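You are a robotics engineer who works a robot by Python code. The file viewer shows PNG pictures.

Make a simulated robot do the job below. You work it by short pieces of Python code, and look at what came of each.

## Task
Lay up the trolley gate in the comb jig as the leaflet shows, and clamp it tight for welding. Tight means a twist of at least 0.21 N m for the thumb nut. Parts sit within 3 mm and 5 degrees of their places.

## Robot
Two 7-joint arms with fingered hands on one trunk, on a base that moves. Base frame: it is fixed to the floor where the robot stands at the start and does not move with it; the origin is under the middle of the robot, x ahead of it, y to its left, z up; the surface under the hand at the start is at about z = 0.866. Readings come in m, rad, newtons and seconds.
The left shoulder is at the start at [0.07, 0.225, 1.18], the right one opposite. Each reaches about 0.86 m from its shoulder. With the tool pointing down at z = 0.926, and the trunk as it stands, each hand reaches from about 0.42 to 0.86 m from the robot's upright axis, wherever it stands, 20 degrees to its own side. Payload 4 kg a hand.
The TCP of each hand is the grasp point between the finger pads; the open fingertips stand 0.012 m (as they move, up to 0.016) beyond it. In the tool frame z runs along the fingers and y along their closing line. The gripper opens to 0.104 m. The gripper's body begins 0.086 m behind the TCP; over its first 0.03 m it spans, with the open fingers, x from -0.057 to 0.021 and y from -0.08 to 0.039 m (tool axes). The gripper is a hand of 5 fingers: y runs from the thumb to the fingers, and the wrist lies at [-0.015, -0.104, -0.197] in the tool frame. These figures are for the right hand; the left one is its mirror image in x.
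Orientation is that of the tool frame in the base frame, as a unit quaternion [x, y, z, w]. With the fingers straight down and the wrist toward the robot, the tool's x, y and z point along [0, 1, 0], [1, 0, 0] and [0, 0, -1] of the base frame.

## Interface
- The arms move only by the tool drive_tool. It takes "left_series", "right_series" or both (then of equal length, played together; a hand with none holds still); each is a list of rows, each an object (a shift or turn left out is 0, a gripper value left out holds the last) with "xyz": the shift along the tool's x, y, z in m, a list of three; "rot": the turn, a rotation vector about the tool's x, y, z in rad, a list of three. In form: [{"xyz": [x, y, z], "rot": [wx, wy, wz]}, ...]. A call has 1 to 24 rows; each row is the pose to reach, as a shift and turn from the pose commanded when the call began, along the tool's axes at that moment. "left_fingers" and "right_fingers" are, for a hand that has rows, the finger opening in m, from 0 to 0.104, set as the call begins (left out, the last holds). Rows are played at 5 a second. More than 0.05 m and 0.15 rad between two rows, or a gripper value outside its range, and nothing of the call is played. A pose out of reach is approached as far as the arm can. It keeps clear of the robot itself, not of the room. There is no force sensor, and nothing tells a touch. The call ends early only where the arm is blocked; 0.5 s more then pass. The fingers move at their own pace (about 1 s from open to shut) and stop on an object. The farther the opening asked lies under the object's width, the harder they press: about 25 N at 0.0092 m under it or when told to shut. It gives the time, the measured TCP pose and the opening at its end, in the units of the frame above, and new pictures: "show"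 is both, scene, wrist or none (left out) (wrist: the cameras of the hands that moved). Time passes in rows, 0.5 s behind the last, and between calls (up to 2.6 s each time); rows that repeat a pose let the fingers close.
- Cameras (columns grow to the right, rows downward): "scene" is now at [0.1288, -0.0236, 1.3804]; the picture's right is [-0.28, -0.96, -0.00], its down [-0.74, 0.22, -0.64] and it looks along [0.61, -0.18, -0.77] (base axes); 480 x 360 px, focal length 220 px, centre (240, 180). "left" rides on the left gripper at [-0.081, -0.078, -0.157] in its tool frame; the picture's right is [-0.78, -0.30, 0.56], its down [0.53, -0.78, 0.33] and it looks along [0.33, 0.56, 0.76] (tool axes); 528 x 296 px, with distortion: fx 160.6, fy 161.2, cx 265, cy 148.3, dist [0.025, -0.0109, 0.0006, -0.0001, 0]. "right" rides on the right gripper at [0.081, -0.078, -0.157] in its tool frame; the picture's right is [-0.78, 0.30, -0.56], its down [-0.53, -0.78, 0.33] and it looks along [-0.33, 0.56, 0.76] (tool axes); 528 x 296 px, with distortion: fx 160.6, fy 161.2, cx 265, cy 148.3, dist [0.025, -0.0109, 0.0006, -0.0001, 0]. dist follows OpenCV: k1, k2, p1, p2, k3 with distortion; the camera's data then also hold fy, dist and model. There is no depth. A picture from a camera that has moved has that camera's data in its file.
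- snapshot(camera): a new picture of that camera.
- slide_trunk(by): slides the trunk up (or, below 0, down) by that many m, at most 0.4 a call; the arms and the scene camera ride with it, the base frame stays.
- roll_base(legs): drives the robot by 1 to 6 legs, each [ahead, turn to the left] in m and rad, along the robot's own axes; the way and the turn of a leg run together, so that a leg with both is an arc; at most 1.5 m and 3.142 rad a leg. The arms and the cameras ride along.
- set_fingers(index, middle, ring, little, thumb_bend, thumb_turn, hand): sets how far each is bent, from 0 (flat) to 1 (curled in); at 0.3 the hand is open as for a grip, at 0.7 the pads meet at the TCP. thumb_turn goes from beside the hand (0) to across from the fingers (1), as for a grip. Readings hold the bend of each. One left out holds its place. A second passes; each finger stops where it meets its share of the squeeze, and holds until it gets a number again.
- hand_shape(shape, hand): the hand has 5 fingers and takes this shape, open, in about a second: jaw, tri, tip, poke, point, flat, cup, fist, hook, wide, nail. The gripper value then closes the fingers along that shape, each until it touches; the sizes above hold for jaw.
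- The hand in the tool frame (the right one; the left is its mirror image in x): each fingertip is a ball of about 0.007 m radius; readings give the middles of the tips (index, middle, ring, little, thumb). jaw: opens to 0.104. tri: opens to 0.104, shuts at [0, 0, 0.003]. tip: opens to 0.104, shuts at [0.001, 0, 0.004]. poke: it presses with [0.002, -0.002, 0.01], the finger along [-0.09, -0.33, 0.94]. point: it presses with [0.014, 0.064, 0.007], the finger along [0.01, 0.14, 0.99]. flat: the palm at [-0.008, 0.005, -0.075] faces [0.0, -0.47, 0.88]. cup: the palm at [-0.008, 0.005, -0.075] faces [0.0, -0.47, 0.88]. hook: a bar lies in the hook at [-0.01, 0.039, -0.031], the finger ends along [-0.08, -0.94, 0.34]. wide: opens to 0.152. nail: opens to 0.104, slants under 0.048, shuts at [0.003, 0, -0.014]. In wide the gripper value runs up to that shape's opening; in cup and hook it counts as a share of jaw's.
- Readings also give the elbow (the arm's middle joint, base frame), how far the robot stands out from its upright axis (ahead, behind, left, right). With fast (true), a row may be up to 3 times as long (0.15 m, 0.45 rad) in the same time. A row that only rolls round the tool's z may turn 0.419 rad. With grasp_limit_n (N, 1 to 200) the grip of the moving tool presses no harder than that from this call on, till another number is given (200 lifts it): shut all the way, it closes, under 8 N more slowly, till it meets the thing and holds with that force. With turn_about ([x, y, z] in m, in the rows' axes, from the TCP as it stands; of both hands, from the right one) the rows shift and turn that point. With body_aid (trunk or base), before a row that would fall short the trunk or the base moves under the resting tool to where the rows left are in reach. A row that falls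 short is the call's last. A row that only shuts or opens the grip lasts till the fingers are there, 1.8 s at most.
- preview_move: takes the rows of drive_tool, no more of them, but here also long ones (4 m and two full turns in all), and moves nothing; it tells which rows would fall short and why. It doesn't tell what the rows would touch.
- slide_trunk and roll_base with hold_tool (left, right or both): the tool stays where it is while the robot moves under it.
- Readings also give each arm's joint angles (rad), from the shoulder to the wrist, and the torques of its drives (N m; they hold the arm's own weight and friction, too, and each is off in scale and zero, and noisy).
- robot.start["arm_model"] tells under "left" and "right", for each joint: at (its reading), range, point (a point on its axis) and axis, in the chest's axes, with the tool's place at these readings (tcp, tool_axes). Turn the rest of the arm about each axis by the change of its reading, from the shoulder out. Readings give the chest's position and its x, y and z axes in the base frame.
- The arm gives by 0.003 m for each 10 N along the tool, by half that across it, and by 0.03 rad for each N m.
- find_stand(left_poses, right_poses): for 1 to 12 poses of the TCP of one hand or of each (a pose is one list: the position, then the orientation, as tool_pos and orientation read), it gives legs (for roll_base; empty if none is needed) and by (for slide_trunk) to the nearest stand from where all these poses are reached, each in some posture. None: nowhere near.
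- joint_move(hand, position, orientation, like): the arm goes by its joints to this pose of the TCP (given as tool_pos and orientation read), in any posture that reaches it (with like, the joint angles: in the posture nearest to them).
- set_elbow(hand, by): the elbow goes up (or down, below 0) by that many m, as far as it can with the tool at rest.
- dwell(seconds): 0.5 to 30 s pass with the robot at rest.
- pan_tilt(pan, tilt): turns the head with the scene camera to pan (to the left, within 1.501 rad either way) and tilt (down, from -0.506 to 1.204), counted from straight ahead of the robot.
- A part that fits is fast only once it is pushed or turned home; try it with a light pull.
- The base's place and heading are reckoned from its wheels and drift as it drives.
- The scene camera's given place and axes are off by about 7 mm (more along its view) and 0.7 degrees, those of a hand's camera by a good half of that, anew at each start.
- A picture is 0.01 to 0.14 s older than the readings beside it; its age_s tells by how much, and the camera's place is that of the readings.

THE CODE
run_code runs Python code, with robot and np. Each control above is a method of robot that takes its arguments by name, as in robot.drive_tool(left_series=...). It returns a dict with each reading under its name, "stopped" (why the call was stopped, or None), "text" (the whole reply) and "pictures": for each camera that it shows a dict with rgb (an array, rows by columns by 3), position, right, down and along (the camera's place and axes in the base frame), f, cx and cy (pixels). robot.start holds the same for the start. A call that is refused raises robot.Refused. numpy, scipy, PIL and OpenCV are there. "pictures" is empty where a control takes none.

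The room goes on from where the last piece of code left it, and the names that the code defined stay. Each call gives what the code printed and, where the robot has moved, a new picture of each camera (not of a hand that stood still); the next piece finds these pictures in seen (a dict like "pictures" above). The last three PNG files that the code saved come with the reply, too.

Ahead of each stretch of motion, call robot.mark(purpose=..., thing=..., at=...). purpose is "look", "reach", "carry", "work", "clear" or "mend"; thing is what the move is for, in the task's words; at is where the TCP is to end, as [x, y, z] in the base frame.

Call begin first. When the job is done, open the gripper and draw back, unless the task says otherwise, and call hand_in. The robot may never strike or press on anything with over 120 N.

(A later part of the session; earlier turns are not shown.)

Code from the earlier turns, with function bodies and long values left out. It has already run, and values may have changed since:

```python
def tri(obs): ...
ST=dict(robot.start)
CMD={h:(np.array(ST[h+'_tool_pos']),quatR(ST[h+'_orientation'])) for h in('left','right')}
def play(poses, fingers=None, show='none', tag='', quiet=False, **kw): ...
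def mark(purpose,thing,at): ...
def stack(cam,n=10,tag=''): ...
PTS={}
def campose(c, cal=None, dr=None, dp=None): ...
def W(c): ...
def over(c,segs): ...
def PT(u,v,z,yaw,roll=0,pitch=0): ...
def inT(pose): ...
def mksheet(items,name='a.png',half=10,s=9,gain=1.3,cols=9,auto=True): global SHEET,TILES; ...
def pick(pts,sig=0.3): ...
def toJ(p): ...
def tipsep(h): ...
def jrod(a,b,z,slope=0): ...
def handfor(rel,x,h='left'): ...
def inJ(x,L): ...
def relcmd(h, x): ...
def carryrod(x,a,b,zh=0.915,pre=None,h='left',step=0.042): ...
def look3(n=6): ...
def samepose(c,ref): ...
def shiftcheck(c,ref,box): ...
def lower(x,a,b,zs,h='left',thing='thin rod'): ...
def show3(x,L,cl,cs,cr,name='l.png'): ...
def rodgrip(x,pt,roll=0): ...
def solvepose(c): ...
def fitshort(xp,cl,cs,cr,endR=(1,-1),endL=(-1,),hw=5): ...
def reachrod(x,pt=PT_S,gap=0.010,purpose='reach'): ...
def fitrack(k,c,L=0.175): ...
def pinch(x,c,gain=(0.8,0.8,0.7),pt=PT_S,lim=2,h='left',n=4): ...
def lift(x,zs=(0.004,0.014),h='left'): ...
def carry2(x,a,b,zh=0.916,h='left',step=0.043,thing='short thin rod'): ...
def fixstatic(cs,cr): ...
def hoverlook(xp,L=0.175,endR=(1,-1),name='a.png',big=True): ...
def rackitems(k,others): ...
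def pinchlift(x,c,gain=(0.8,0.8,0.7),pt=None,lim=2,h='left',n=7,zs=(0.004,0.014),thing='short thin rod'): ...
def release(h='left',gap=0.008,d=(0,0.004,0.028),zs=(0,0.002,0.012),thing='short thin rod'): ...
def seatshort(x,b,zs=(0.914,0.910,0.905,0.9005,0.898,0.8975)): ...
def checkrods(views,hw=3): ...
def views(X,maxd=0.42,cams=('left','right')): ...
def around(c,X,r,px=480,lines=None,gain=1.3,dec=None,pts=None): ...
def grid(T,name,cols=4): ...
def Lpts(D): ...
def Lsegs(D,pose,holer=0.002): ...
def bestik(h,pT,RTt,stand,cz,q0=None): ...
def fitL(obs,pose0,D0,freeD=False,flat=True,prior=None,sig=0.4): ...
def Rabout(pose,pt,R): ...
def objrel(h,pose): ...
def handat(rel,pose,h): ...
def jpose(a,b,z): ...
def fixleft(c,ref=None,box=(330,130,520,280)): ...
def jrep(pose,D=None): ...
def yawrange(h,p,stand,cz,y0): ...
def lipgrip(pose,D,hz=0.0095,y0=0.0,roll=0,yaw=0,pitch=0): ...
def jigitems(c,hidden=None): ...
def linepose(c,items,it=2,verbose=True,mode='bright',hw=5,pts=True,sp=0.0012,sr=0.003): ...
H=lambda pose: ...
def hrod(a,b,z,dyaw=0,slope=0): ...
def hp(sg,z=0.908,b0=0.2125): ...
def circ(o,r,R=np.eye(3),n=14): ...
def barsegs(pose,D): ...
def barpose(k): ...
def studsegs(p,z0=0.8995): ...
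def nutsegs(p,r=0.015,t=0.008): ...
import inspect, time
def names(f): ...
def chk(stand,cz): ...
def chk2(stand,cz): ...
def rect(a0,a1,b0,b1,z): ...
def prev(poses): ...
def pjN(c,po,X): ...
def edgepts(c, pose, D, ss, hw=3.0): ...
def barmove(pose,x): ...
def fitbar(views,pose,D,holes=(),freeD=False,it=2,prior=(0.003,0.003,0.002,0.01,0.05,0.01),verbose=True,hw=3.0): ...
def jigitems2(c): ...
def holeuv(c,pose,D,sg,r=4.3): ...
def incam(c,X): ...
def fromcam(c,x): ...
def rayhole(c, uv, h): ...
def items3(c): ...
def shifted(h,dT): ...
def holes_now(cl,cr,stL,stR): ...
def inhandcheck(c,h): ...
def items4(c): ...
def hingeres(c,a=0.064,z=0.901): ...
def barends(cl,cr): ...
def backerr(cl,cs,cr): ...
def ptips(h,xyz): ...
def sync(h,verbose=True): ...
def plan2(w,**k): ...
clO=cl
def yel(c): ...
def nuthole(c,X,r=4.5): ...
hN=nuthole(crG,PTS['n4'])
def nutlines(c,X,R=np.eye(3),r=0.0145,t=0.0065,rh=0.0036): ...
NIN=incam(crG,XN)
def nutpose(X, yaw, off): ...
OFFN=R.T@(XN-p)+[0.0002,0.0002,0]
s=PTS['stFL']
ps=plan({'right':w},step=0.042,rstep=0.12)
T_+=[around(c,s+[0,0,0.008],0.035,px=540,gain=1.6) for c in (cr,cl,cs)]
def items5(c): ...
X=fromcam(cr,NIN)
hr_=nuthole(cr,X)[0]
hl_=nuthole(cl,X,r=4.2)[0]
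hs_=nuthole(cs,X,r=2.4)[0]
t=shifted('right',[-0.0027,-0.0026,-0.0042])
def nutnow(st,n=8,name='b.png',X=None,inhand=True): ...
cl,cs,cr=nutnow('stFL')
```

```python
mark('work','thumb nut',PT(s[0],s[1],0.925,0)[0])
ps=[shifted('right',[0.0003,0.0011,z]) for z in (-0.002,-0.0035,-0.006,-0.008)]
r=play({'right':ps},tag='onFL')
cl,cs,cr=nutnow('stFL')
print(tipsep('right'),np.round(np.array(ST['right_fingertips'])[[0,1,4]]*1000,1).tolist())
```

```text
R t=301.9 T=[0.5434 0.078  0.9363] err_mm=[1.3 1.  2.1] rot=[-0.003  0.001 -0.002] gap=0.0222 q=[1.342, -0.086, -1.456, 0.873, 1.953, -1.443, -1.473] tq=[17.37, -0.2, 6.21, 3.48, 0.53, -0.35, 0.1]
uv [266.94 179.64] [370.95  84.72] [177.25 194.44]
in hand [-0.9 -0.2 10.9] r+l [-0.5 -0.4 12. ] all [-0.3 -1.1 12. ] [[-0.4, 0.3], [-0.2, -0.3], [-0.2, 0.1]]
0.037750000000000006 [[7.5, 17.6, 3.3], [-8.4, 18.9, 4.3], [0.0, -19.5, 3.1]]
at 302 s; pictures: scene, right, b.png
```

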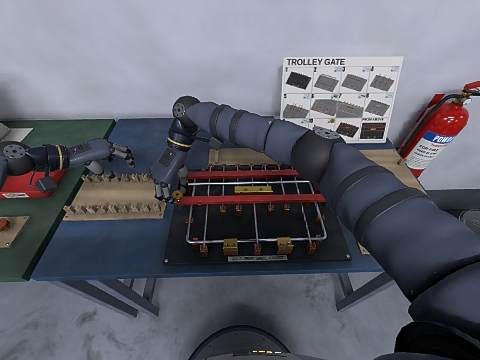

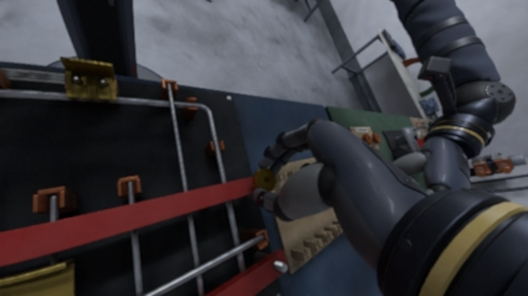

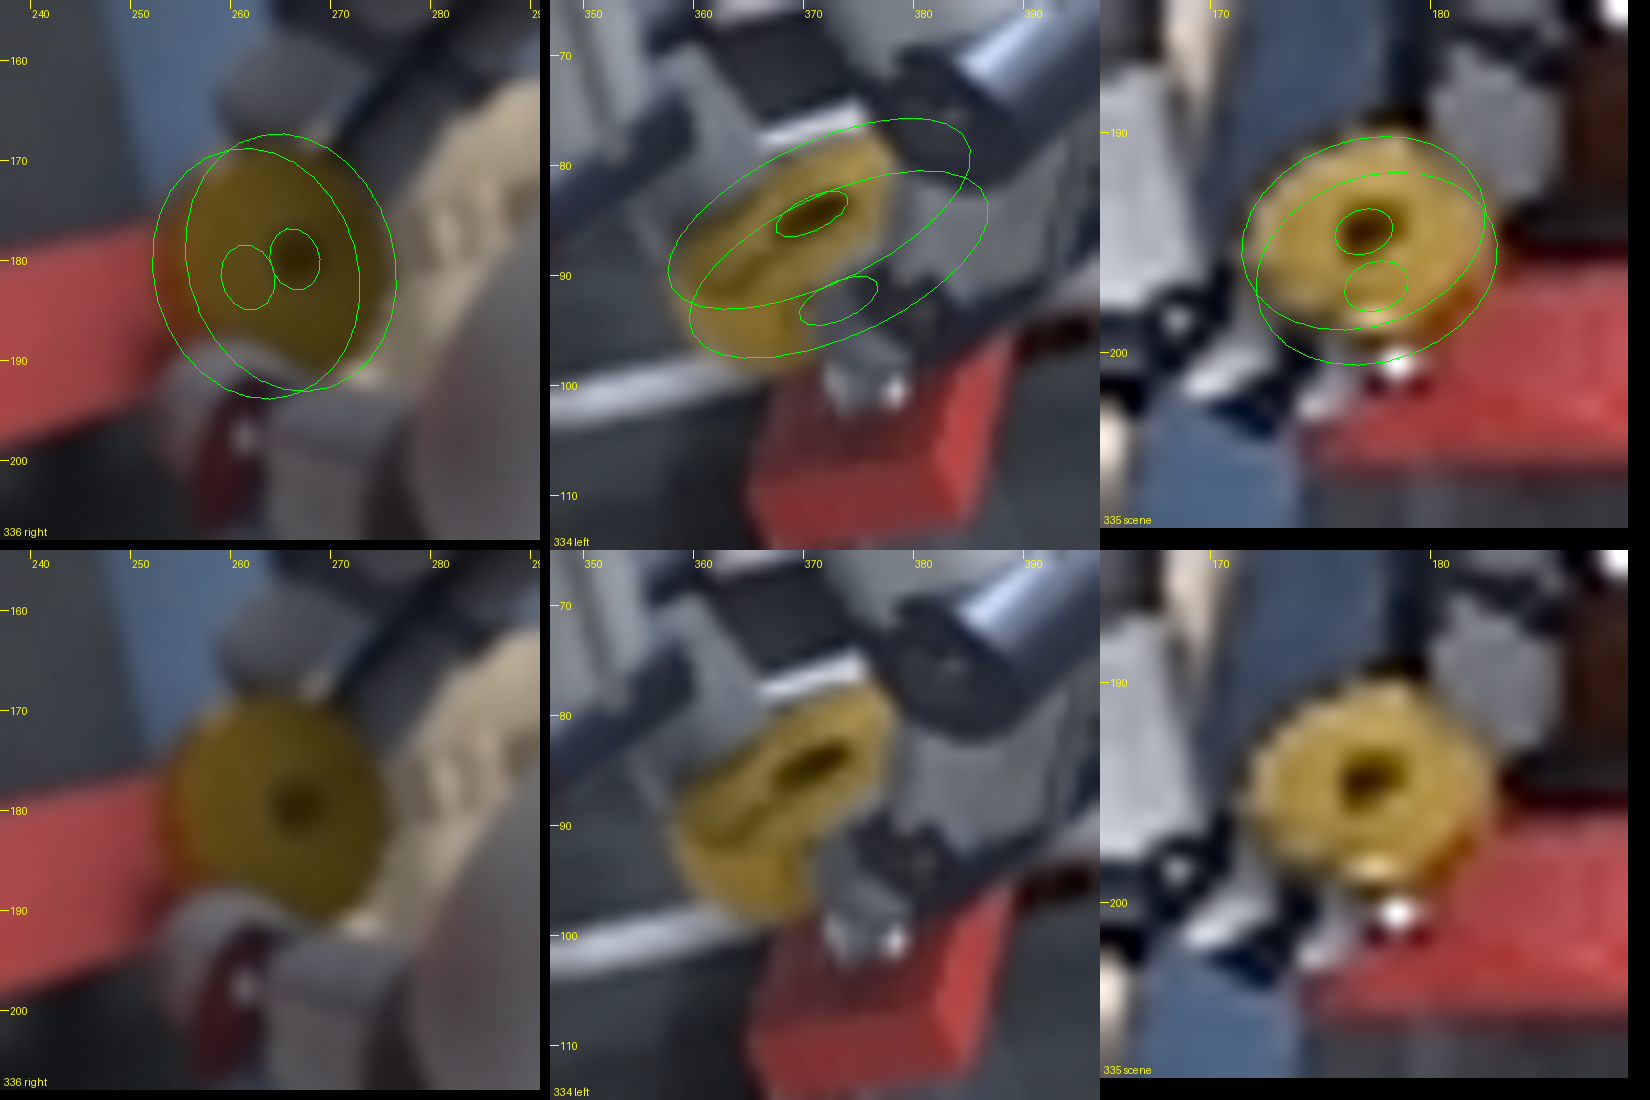

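```python
ps=[shifted('right',[0.0003,0.0003,z]) for z in (-0.0015,-0.003)]
r=play({'right':ps},tag='onFL2')
cl,cs,cr=nutnow('stFL')
print(tipsep('right'),np.round(np.array(ST['right_fingertips'])[[0,1,4]]*1000,1).tolist())
```

```text
R t=302.8 T=[0.5439 0.0775 0.9311] err_mm=[ 1.6  0.2 -0.1] rot=[-0.003  0.001 -0.002] gap=0.0217 q=[1.333, -0.086, -1.457, 0.871, 1.948, -1.438, -1.478] tq=[17.07, -0.99, 6.03, 2.57, 0.68, -0.7, 0.14]
uv [267.5  179.54] [372.14  88.15] [177.2 195.6]
in hand [-0.3 -0.7  6.4] r+l [-0.3  0.2  6.9] all [-0.1 -0.1  6.9] [[-0.4, -0.2], [-0.4, -0.0], [-0.1, 0.0]]
0.03635 [[7.5, 17.6, 3.3], [-9.0, 18.7, 3.4], [-1.3, -18.2, 2.9]]
at 303 s; pictures: scene, right, b.png
```

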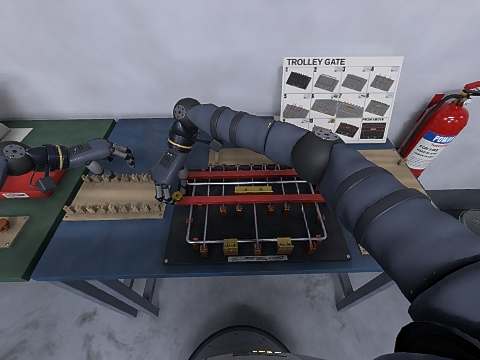

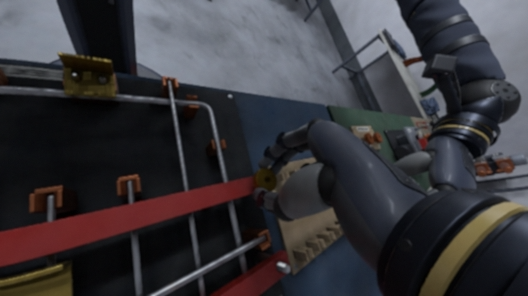

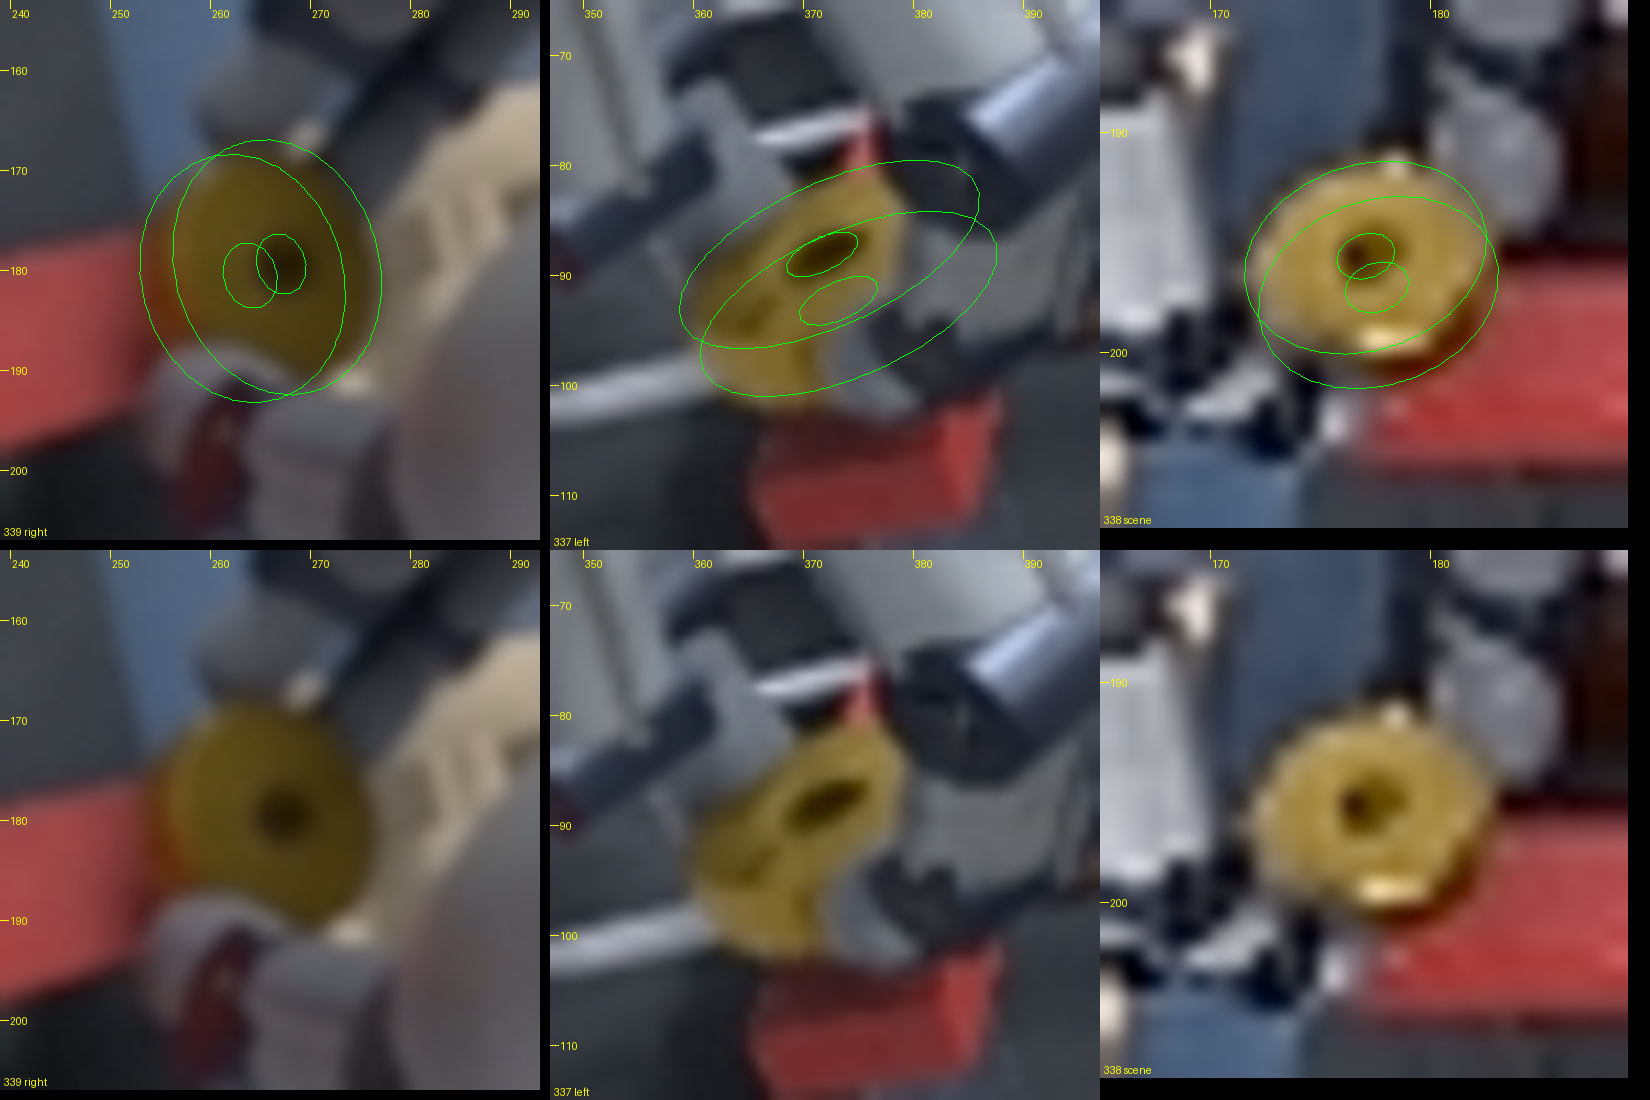

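```python
ps=[shifted('right',[0.0,0.0002,z]) for z in (-0.0015,-0.003)]
r=play({'right':ps},tag='onFL3')
cl,cs,cr=nutnow('stFL')
print(tipsep('right'),np.round(np.array(ST['right_fingertips'])[[0,1,4]]*1000,1).tolist())
```

```text
R t=303.3 T=[0.5436 0.0776 0.9307] err_mm=[1.3 0.2 2.5] rot=[-0.002 -0.001 -0.002] gap=0.0215 q=[1.332, -0.086, -1.456, 0.869, 1.948, -1.438, -1.48] tq=[15.28, -1.32, 4.97, 2.74, 0.42, -0.75, 0.13]
uv [267.57 179.92] [372.07  88.34] [177.09 195.61]
in hand [-0.6 -0.7  5.8] r+l [-0.1 -0.   6.5] all [-0.  -0.1  6.6] [[-0.2, -0.2], [-0.4, 0.0], [-0.0, 0.0]]
0.0382 [[8.3, 17.7, 4.0], [-9.0, 18.7, 3.4], [0.5, -20.0, 3.2]]
at 303 s; pictures: scene, b.png
```

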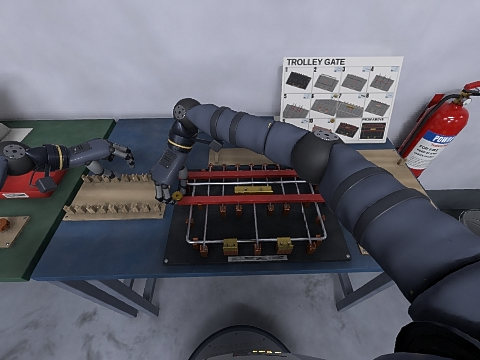

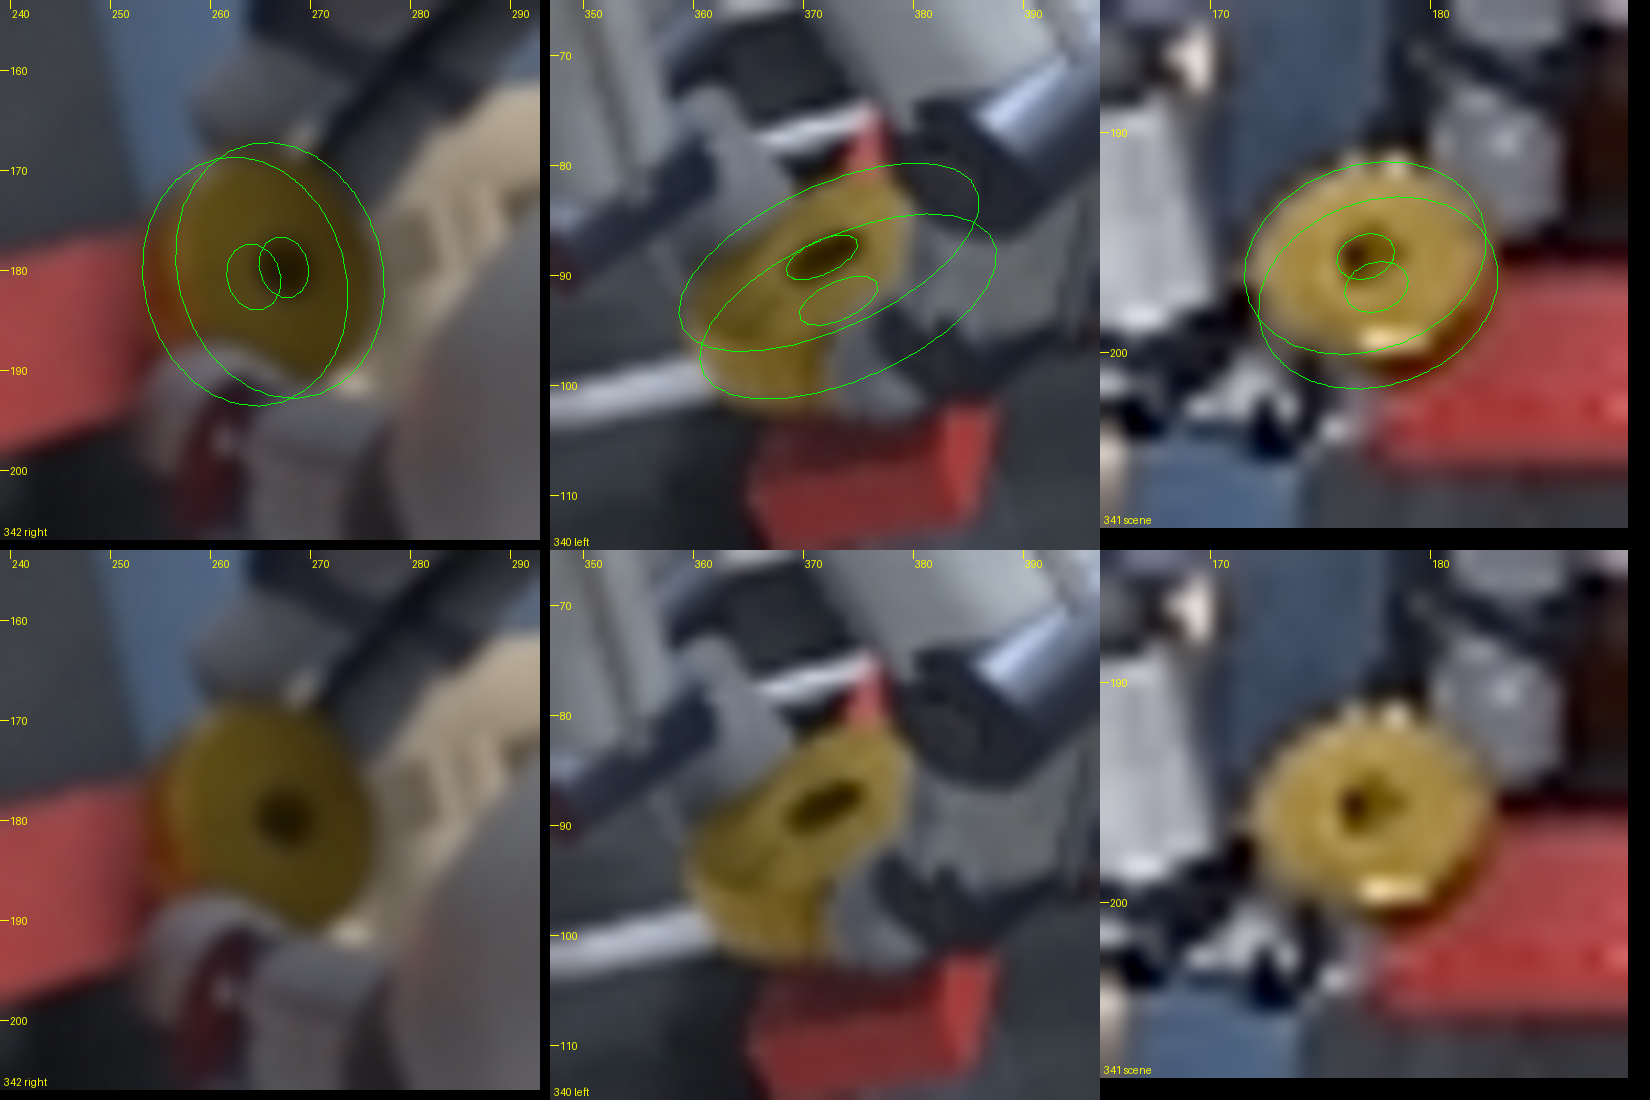

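```python
def yaw_of(pose):
    R=inT(pose)[1]; return np.degrees(np.arctan2(R[1,1],R[0,1]))
def twist(h,X0,X1,y0,y1,off,dmax=15.0,ease=True):
    # rows that turn the hand about the vertical through the nut; X = commanded place of the in-hand point off
    n=int(np.ceil(abs(y1-y0)/dmax))+(1 if ease else 0)
    w=np.ones(n); 
    if ease and n>2: w[0]=w[-1]=0.5
    f=np.cumsum(w)/w.sum()
    return [nutpose(np.array(X0)+(np.array(X1)-np.array(X0))*t,y0+(y1-y0)*t,off) for t in f]
def cmdpt(h,off):
    p,R=inT(CMD[h]); return p+R@off
X0=cmdpt('right',OFFN); print(np.round((X0-s)*1000,1),yaw_of(CMD['right']))
X1=np.r_[s[:2]+0.5*(X0-s)[:2],X0[2]-0.0003]
ps={'right':twist('right',X0,X1,140,5,OFFN,dmax=15)}
print(len(ps['right'])); prev(ps)
try:
    r=play(ps,tag='turn1')
    print(np.round(np.array(ST['right_fingertips'])[[0,1,4]]*1000,1).tolist())
    cl,cs,cr=nutnow('stFL')
except robot.Refused as e: print('refused',e)
```

```text
[-2.1 -1.   2.9] 140.00000000000003
10
every row is in reach
right fingertips at the last pose, as now bent (base frame): [[0.568, -0.031, 0.924], [0.567, -0.048, 0.924], [0.542, -0.062, 0.993], [0.538, -0.072, 0.998], [0.53, -0.034, 0.925]]
R t=305.8 T=[0.5408 0.0808 0.9296] err_mm=[-0.3 -0.   1.7] rot=[ 0.004 -0.005  0.002] gap=0.0212 q=[1.37, -0.026, -1.672, 1.585, 0.717, -1.525, 1.663] tq=[13.0, -0.9, 6.0, 2.39, 0.31, -0.62, 0.02]
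[[8.3, 17.7, 4.0], [-8.4, 19.1, 3.9], [1.2, -17.9, 2.8]]
uv [267.04 178.91] [371.7   88.76] [177.39 195.97]
in hand [-0.8 -0.5  5. ] r+l [ 0.2 -0.8  5.4] all [ 0.2 -0.4  6. ] [[0.1, -0.4], [-0.0, -0.1], [0.0, 0.2]]
at 306 s; pictures: scene, right, b.png
```

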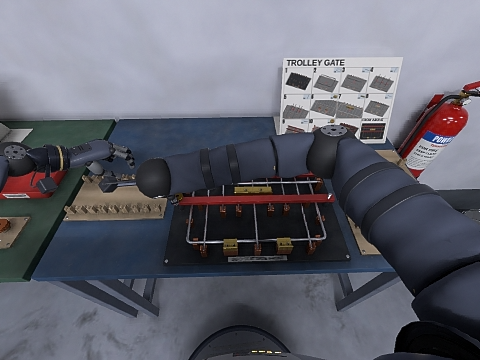

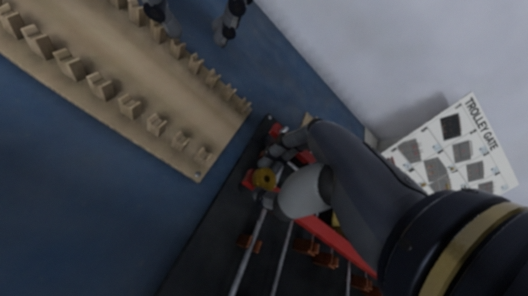

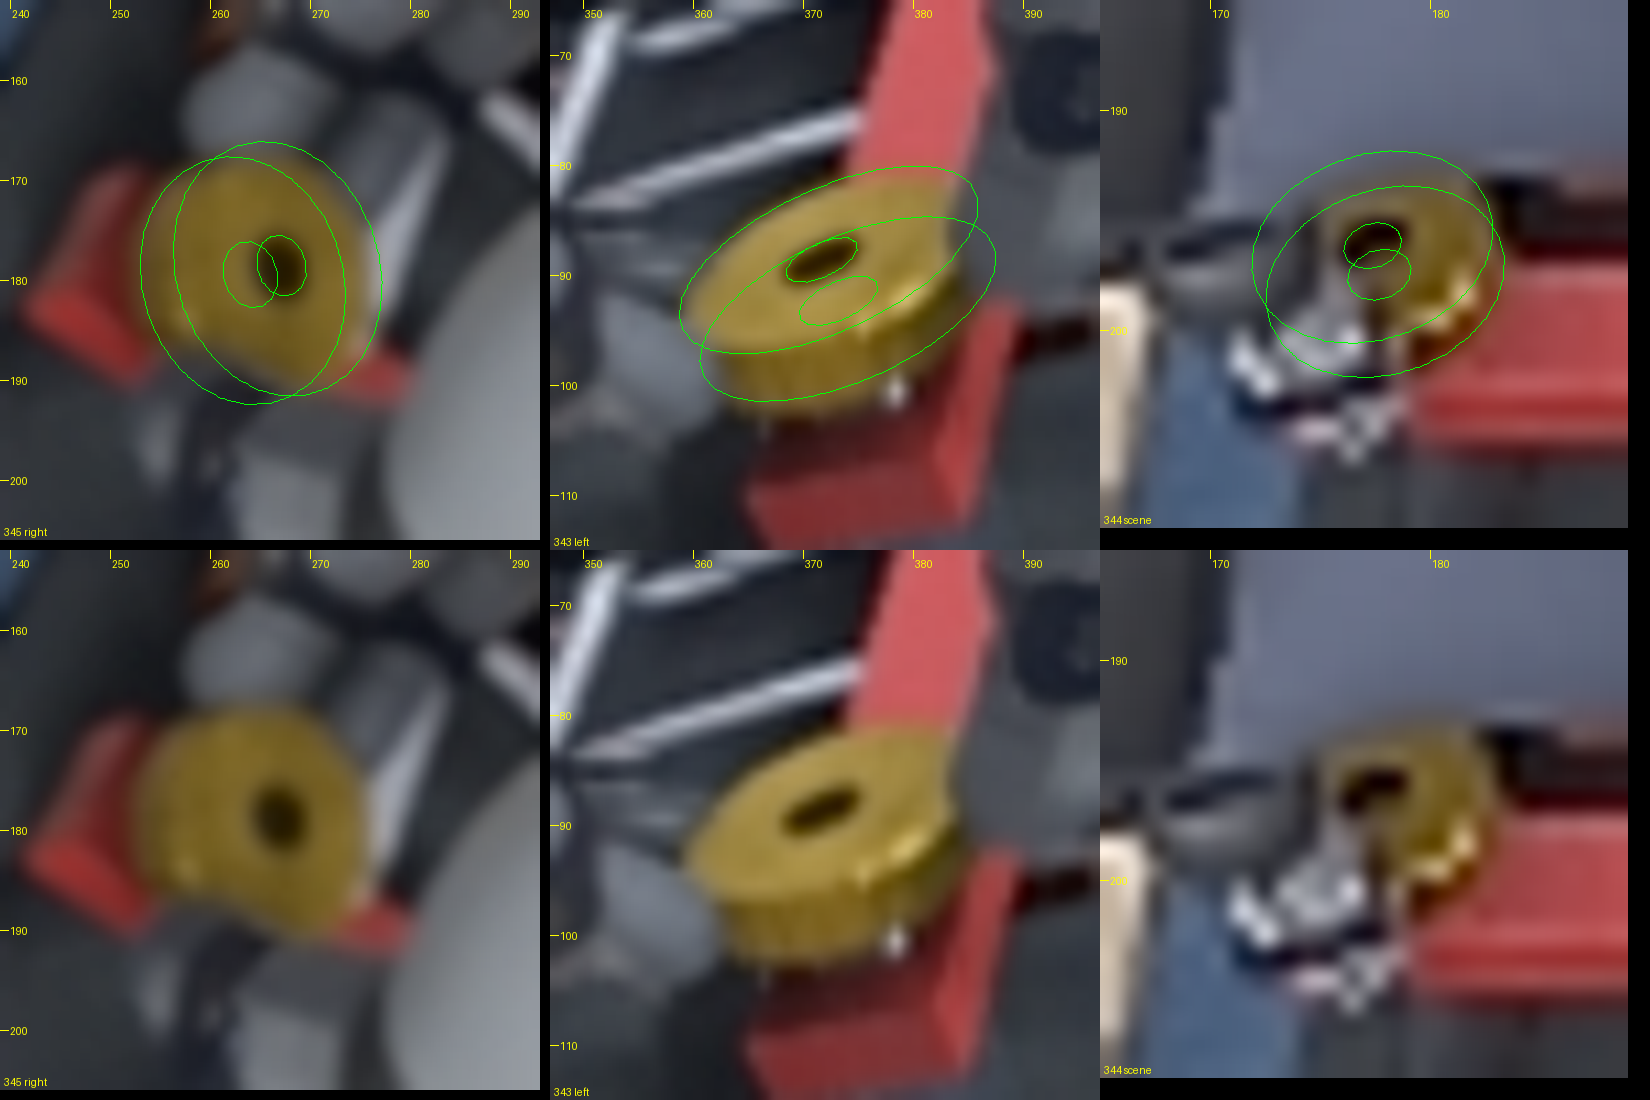

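```python
cl=stack('left',24); samepose(cl,clO); cr=stack('right',16); clT1,crT1=cl,cr
def barend(z,t=0.0102,hl=0.0157,w=0.0101,st='stFL',sg=1):
    s=PTS[st]; P=[s+np.array([x,sg*y,zz-s[2]]) for zz in (z,z-t) for x,y in ((-w,hl),(w,hl))]
    return [(P[0],P[1]),(P[2],P[3]),(P[0],P[2]),(P[1],P[3]),(P[0],P[0]+[0,-sg*0.05,0]),(P[1],P[1]+[0,-sg*0.05,0]),(P[2],P[2]+[0,-sg*0.05,0])]
X=s+[0,0,0.0059]
T_=[around(clO,s+[0,0,-0.008],0.028,px=800,lines=over(clO,barend(0.9085)+circ(s,0.004)+circ(np.r_[s[:2],0.9085],0.004)),gain=1.5),
    around(cl,s+[0,0,-0.004],0.028,px=800,lines=over(cl,circ(X,0.013,n=28)+circ(X-[0,0,0.009],0.014,n=28)+circ(X,0.004)),gain=1.8),
    around(cl,s+[0,0,-0.004],0.028,px=800,gain=2.6),
    around(cr,s+[0,0,-0.004],0.03,px=800,lines=over(cr,barend(0.9085)+circ(X,0.013,n=28)),gain=1.8)]
grid(T_,'a.png',2)
```

```text
at 306 s; pictures: a.png
```

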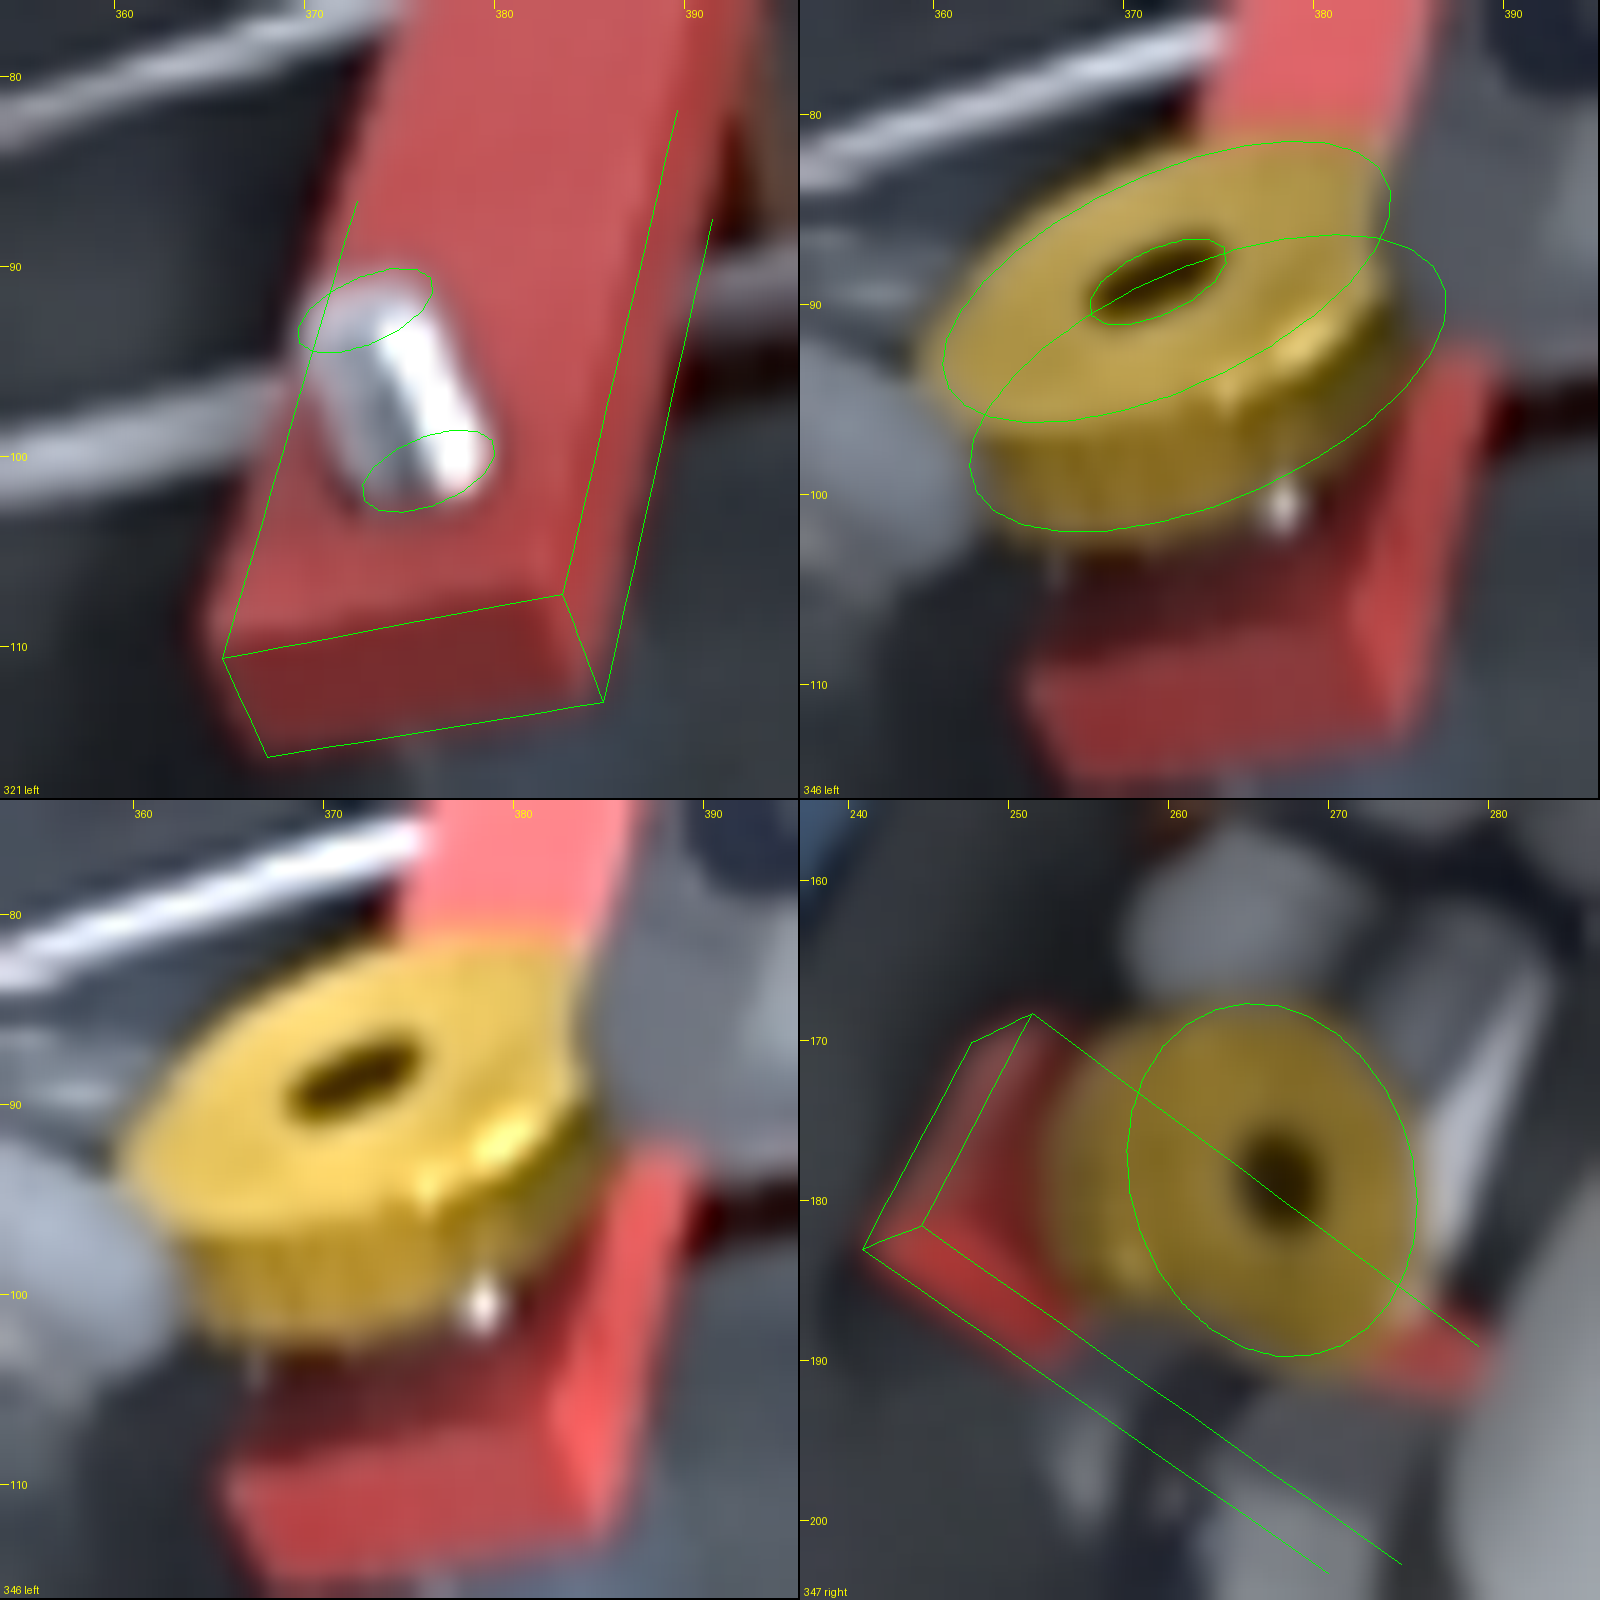

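```python
OFFG=np.array([-0.0005,0.0012,0.0])   # nut axis in the tool for a fresh grip
X0=cmdpt('right',OFFG)
ZG=lambda top: top-0.0012   # TCP height for ball centres at the middle of the rim
X1=np.r_[s[:2]+[-0.0012,-0.0005],ZG(s[2]+0.0059)-0.0015]
print(X0,X1)
ps={'right':[CMD['right']]+twist('right',X0,X1,5,148,OFFG,dmax=23)}
print(len(ps['right'])); prev(ps)
try:
    r=play(ps,{'right':0.040},tag='rewind1')
    cl,cs,cr=nutnow('stFL',X=s+[0,0,0.005])
except robot.Refused as e: print('refused',e)
```

```text
[0.5423 0.0804 0.9279] [0.5427 0.0798 0.9266]
9
every row is in reach
right fingertips at the last pose, as now bent (base frame): [[0.532, -0.032, 0.923], [0.543, -0.02, 0.923], [0.572, -0.023, 0.992], [0.581, -0.017, 0.997], [0.563, -0.052, 0.924]]
R t=309.1 T=[0.5429 0.0769 0.9274] err_mm=[-0.6 -1.8  0.8] rot=[0.007 0.005 0.004] gap=0.0384 q=[1.367, -0.157, -1.534, 0.735, 2.037, -1.51, -1.67] tq=[18.16, -2.1, 5.65, 2.25, 0.72, -0.23, 0.17]
uv [268.45 180.03] [370.14  87.36] [177.3  195.81]
in hand [0. 0. 5.] r+l [ 0.7 -1.8  7.7] all [ 0.3 -1.3  7.4] [[0.6, 0.5], [1.2, -0.0], [0.2, -0.2]]
at 309 s; pictures: scene, right, b.png
```

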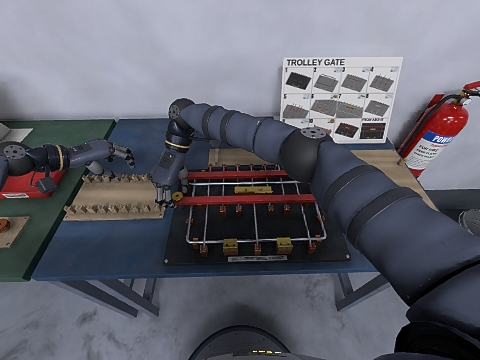

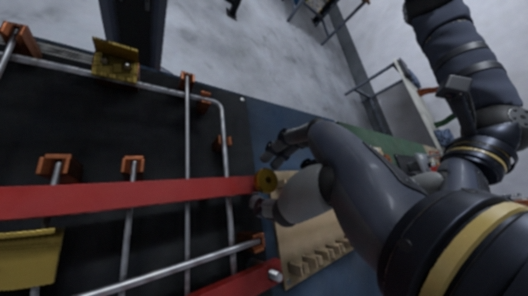

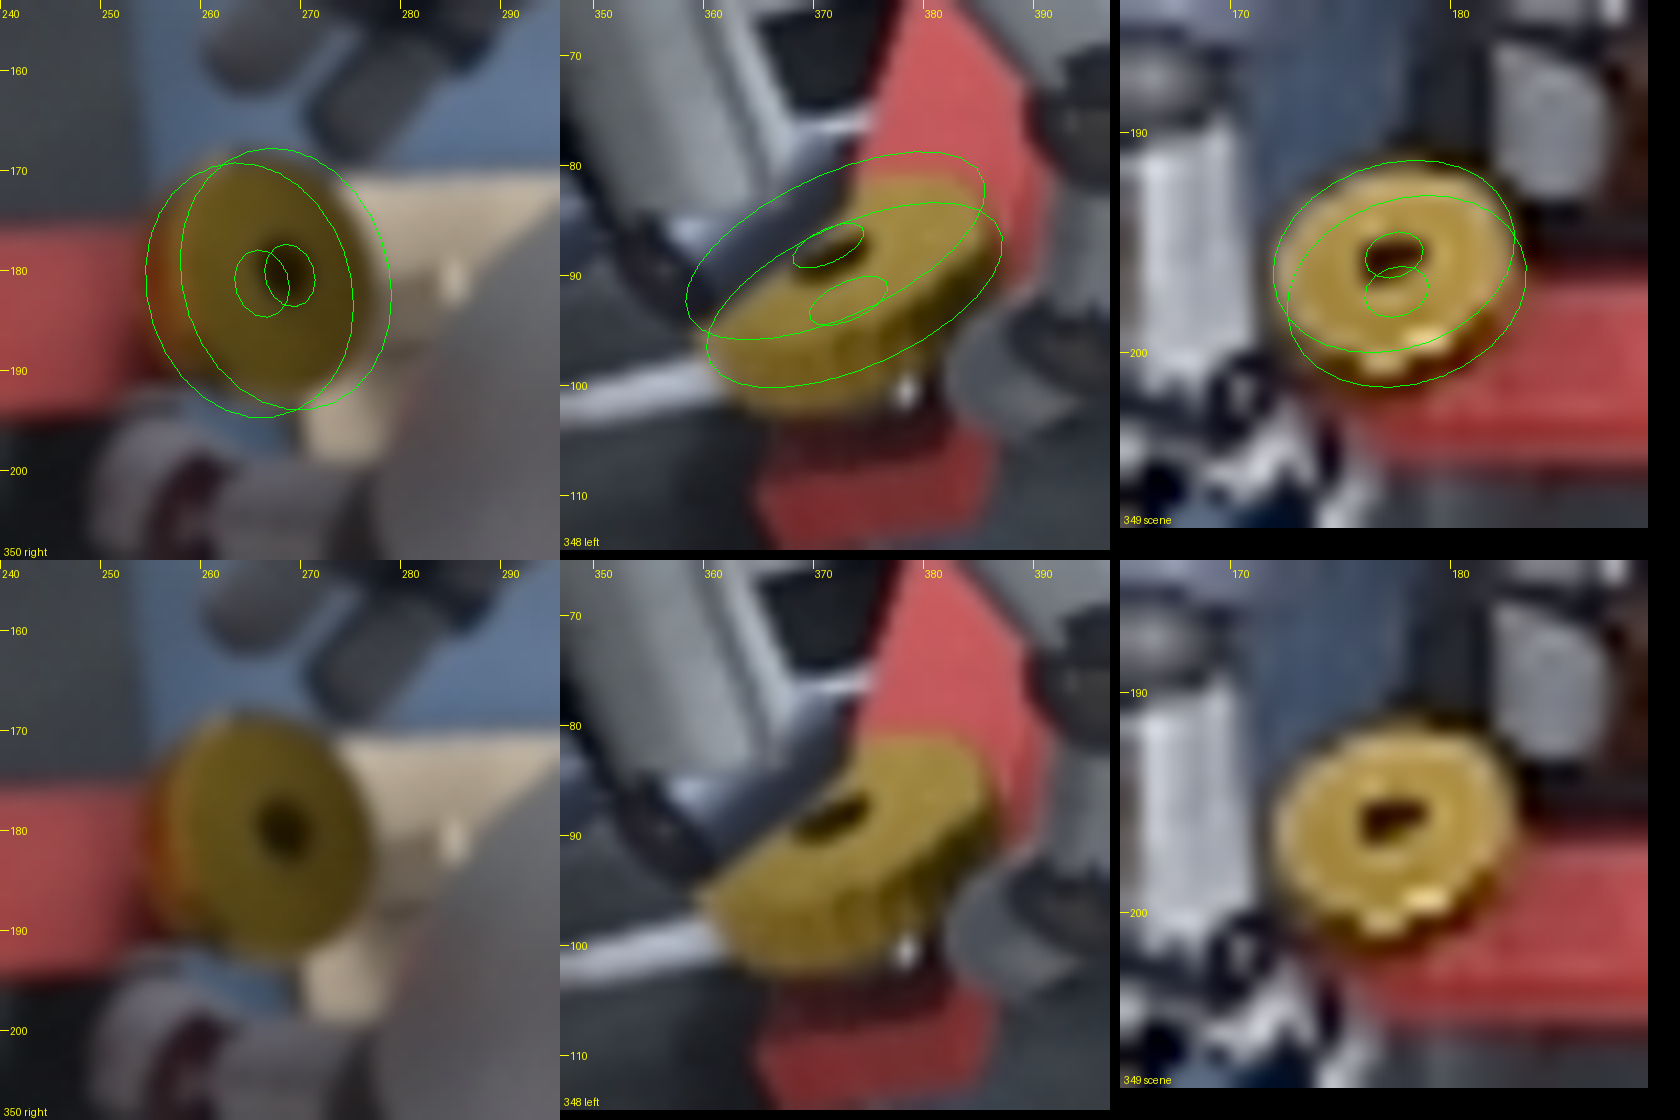

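```python
X0=np.r_[s[:2]+[0,0.0003],0.9266]; X1=np.r_[s[:2]+[-0.0005,-0.0005],0.9260]
g0=nutpose(X0,148,OFFG)
ps={'right':[g0,g0]+twist('right',X0,X1,148,3,OFFG,dmax=21)}
t0=ST['t']
r=play(ps,{'right':0.0},tag='turn2',grasp_limit_n=15); print(len(ps['right']),ST['t']-t0)
print(np.round(np.array(ST['right_fingertips'])[[0,1,4]]*1000,1).tolist())
cl,cs,cr=nutnow('stFL',X=s+[0,0,0.005],n=12)
print(nuthole(clT1,s+[0,0,0.0055],r=4.6),nuthole(cl,s+[0,0,0.0055],r=4.6), shiftcheck(cl,clT1,(380,140,420,175)))
```

```text
R t=312.1 T=[0.5422 0.0805 0.9276] err_mm=[0.1 0.2 1.6] rot=[-0.001 -0.004  0.004] gap=0.022 q=[1.33, -0.035, -1.628, 1.573, 0.682, -1.574, 1.653] tq=[14.57, -3.88, 7.65, 3.42, -0.47, 0.37, 0.1]
10 3.0
[[8.6, 17.4, 3.7], [-9.5, 18.1, 3.6], [0.1, -18.4, 2.3]]
uv [267.93 178.43] [372.11  89.02] [176.26 195.47]
in hand [0. 0. 5.] r+l [ 0.4 -0.6  5.3] all [-0.4  0.9  6.9] [[-0.7, 0.0], [-0.3, -0.4], [0.1, -0.0]]
(array([371.7181,  88.7578]), np.float64(19.973021252899514)) (array([372.0979,  89.0279]), np.float64(19.967538129287334)) [0.25 0.  ]
at 312 s; pictures: scene, right, b.png
```

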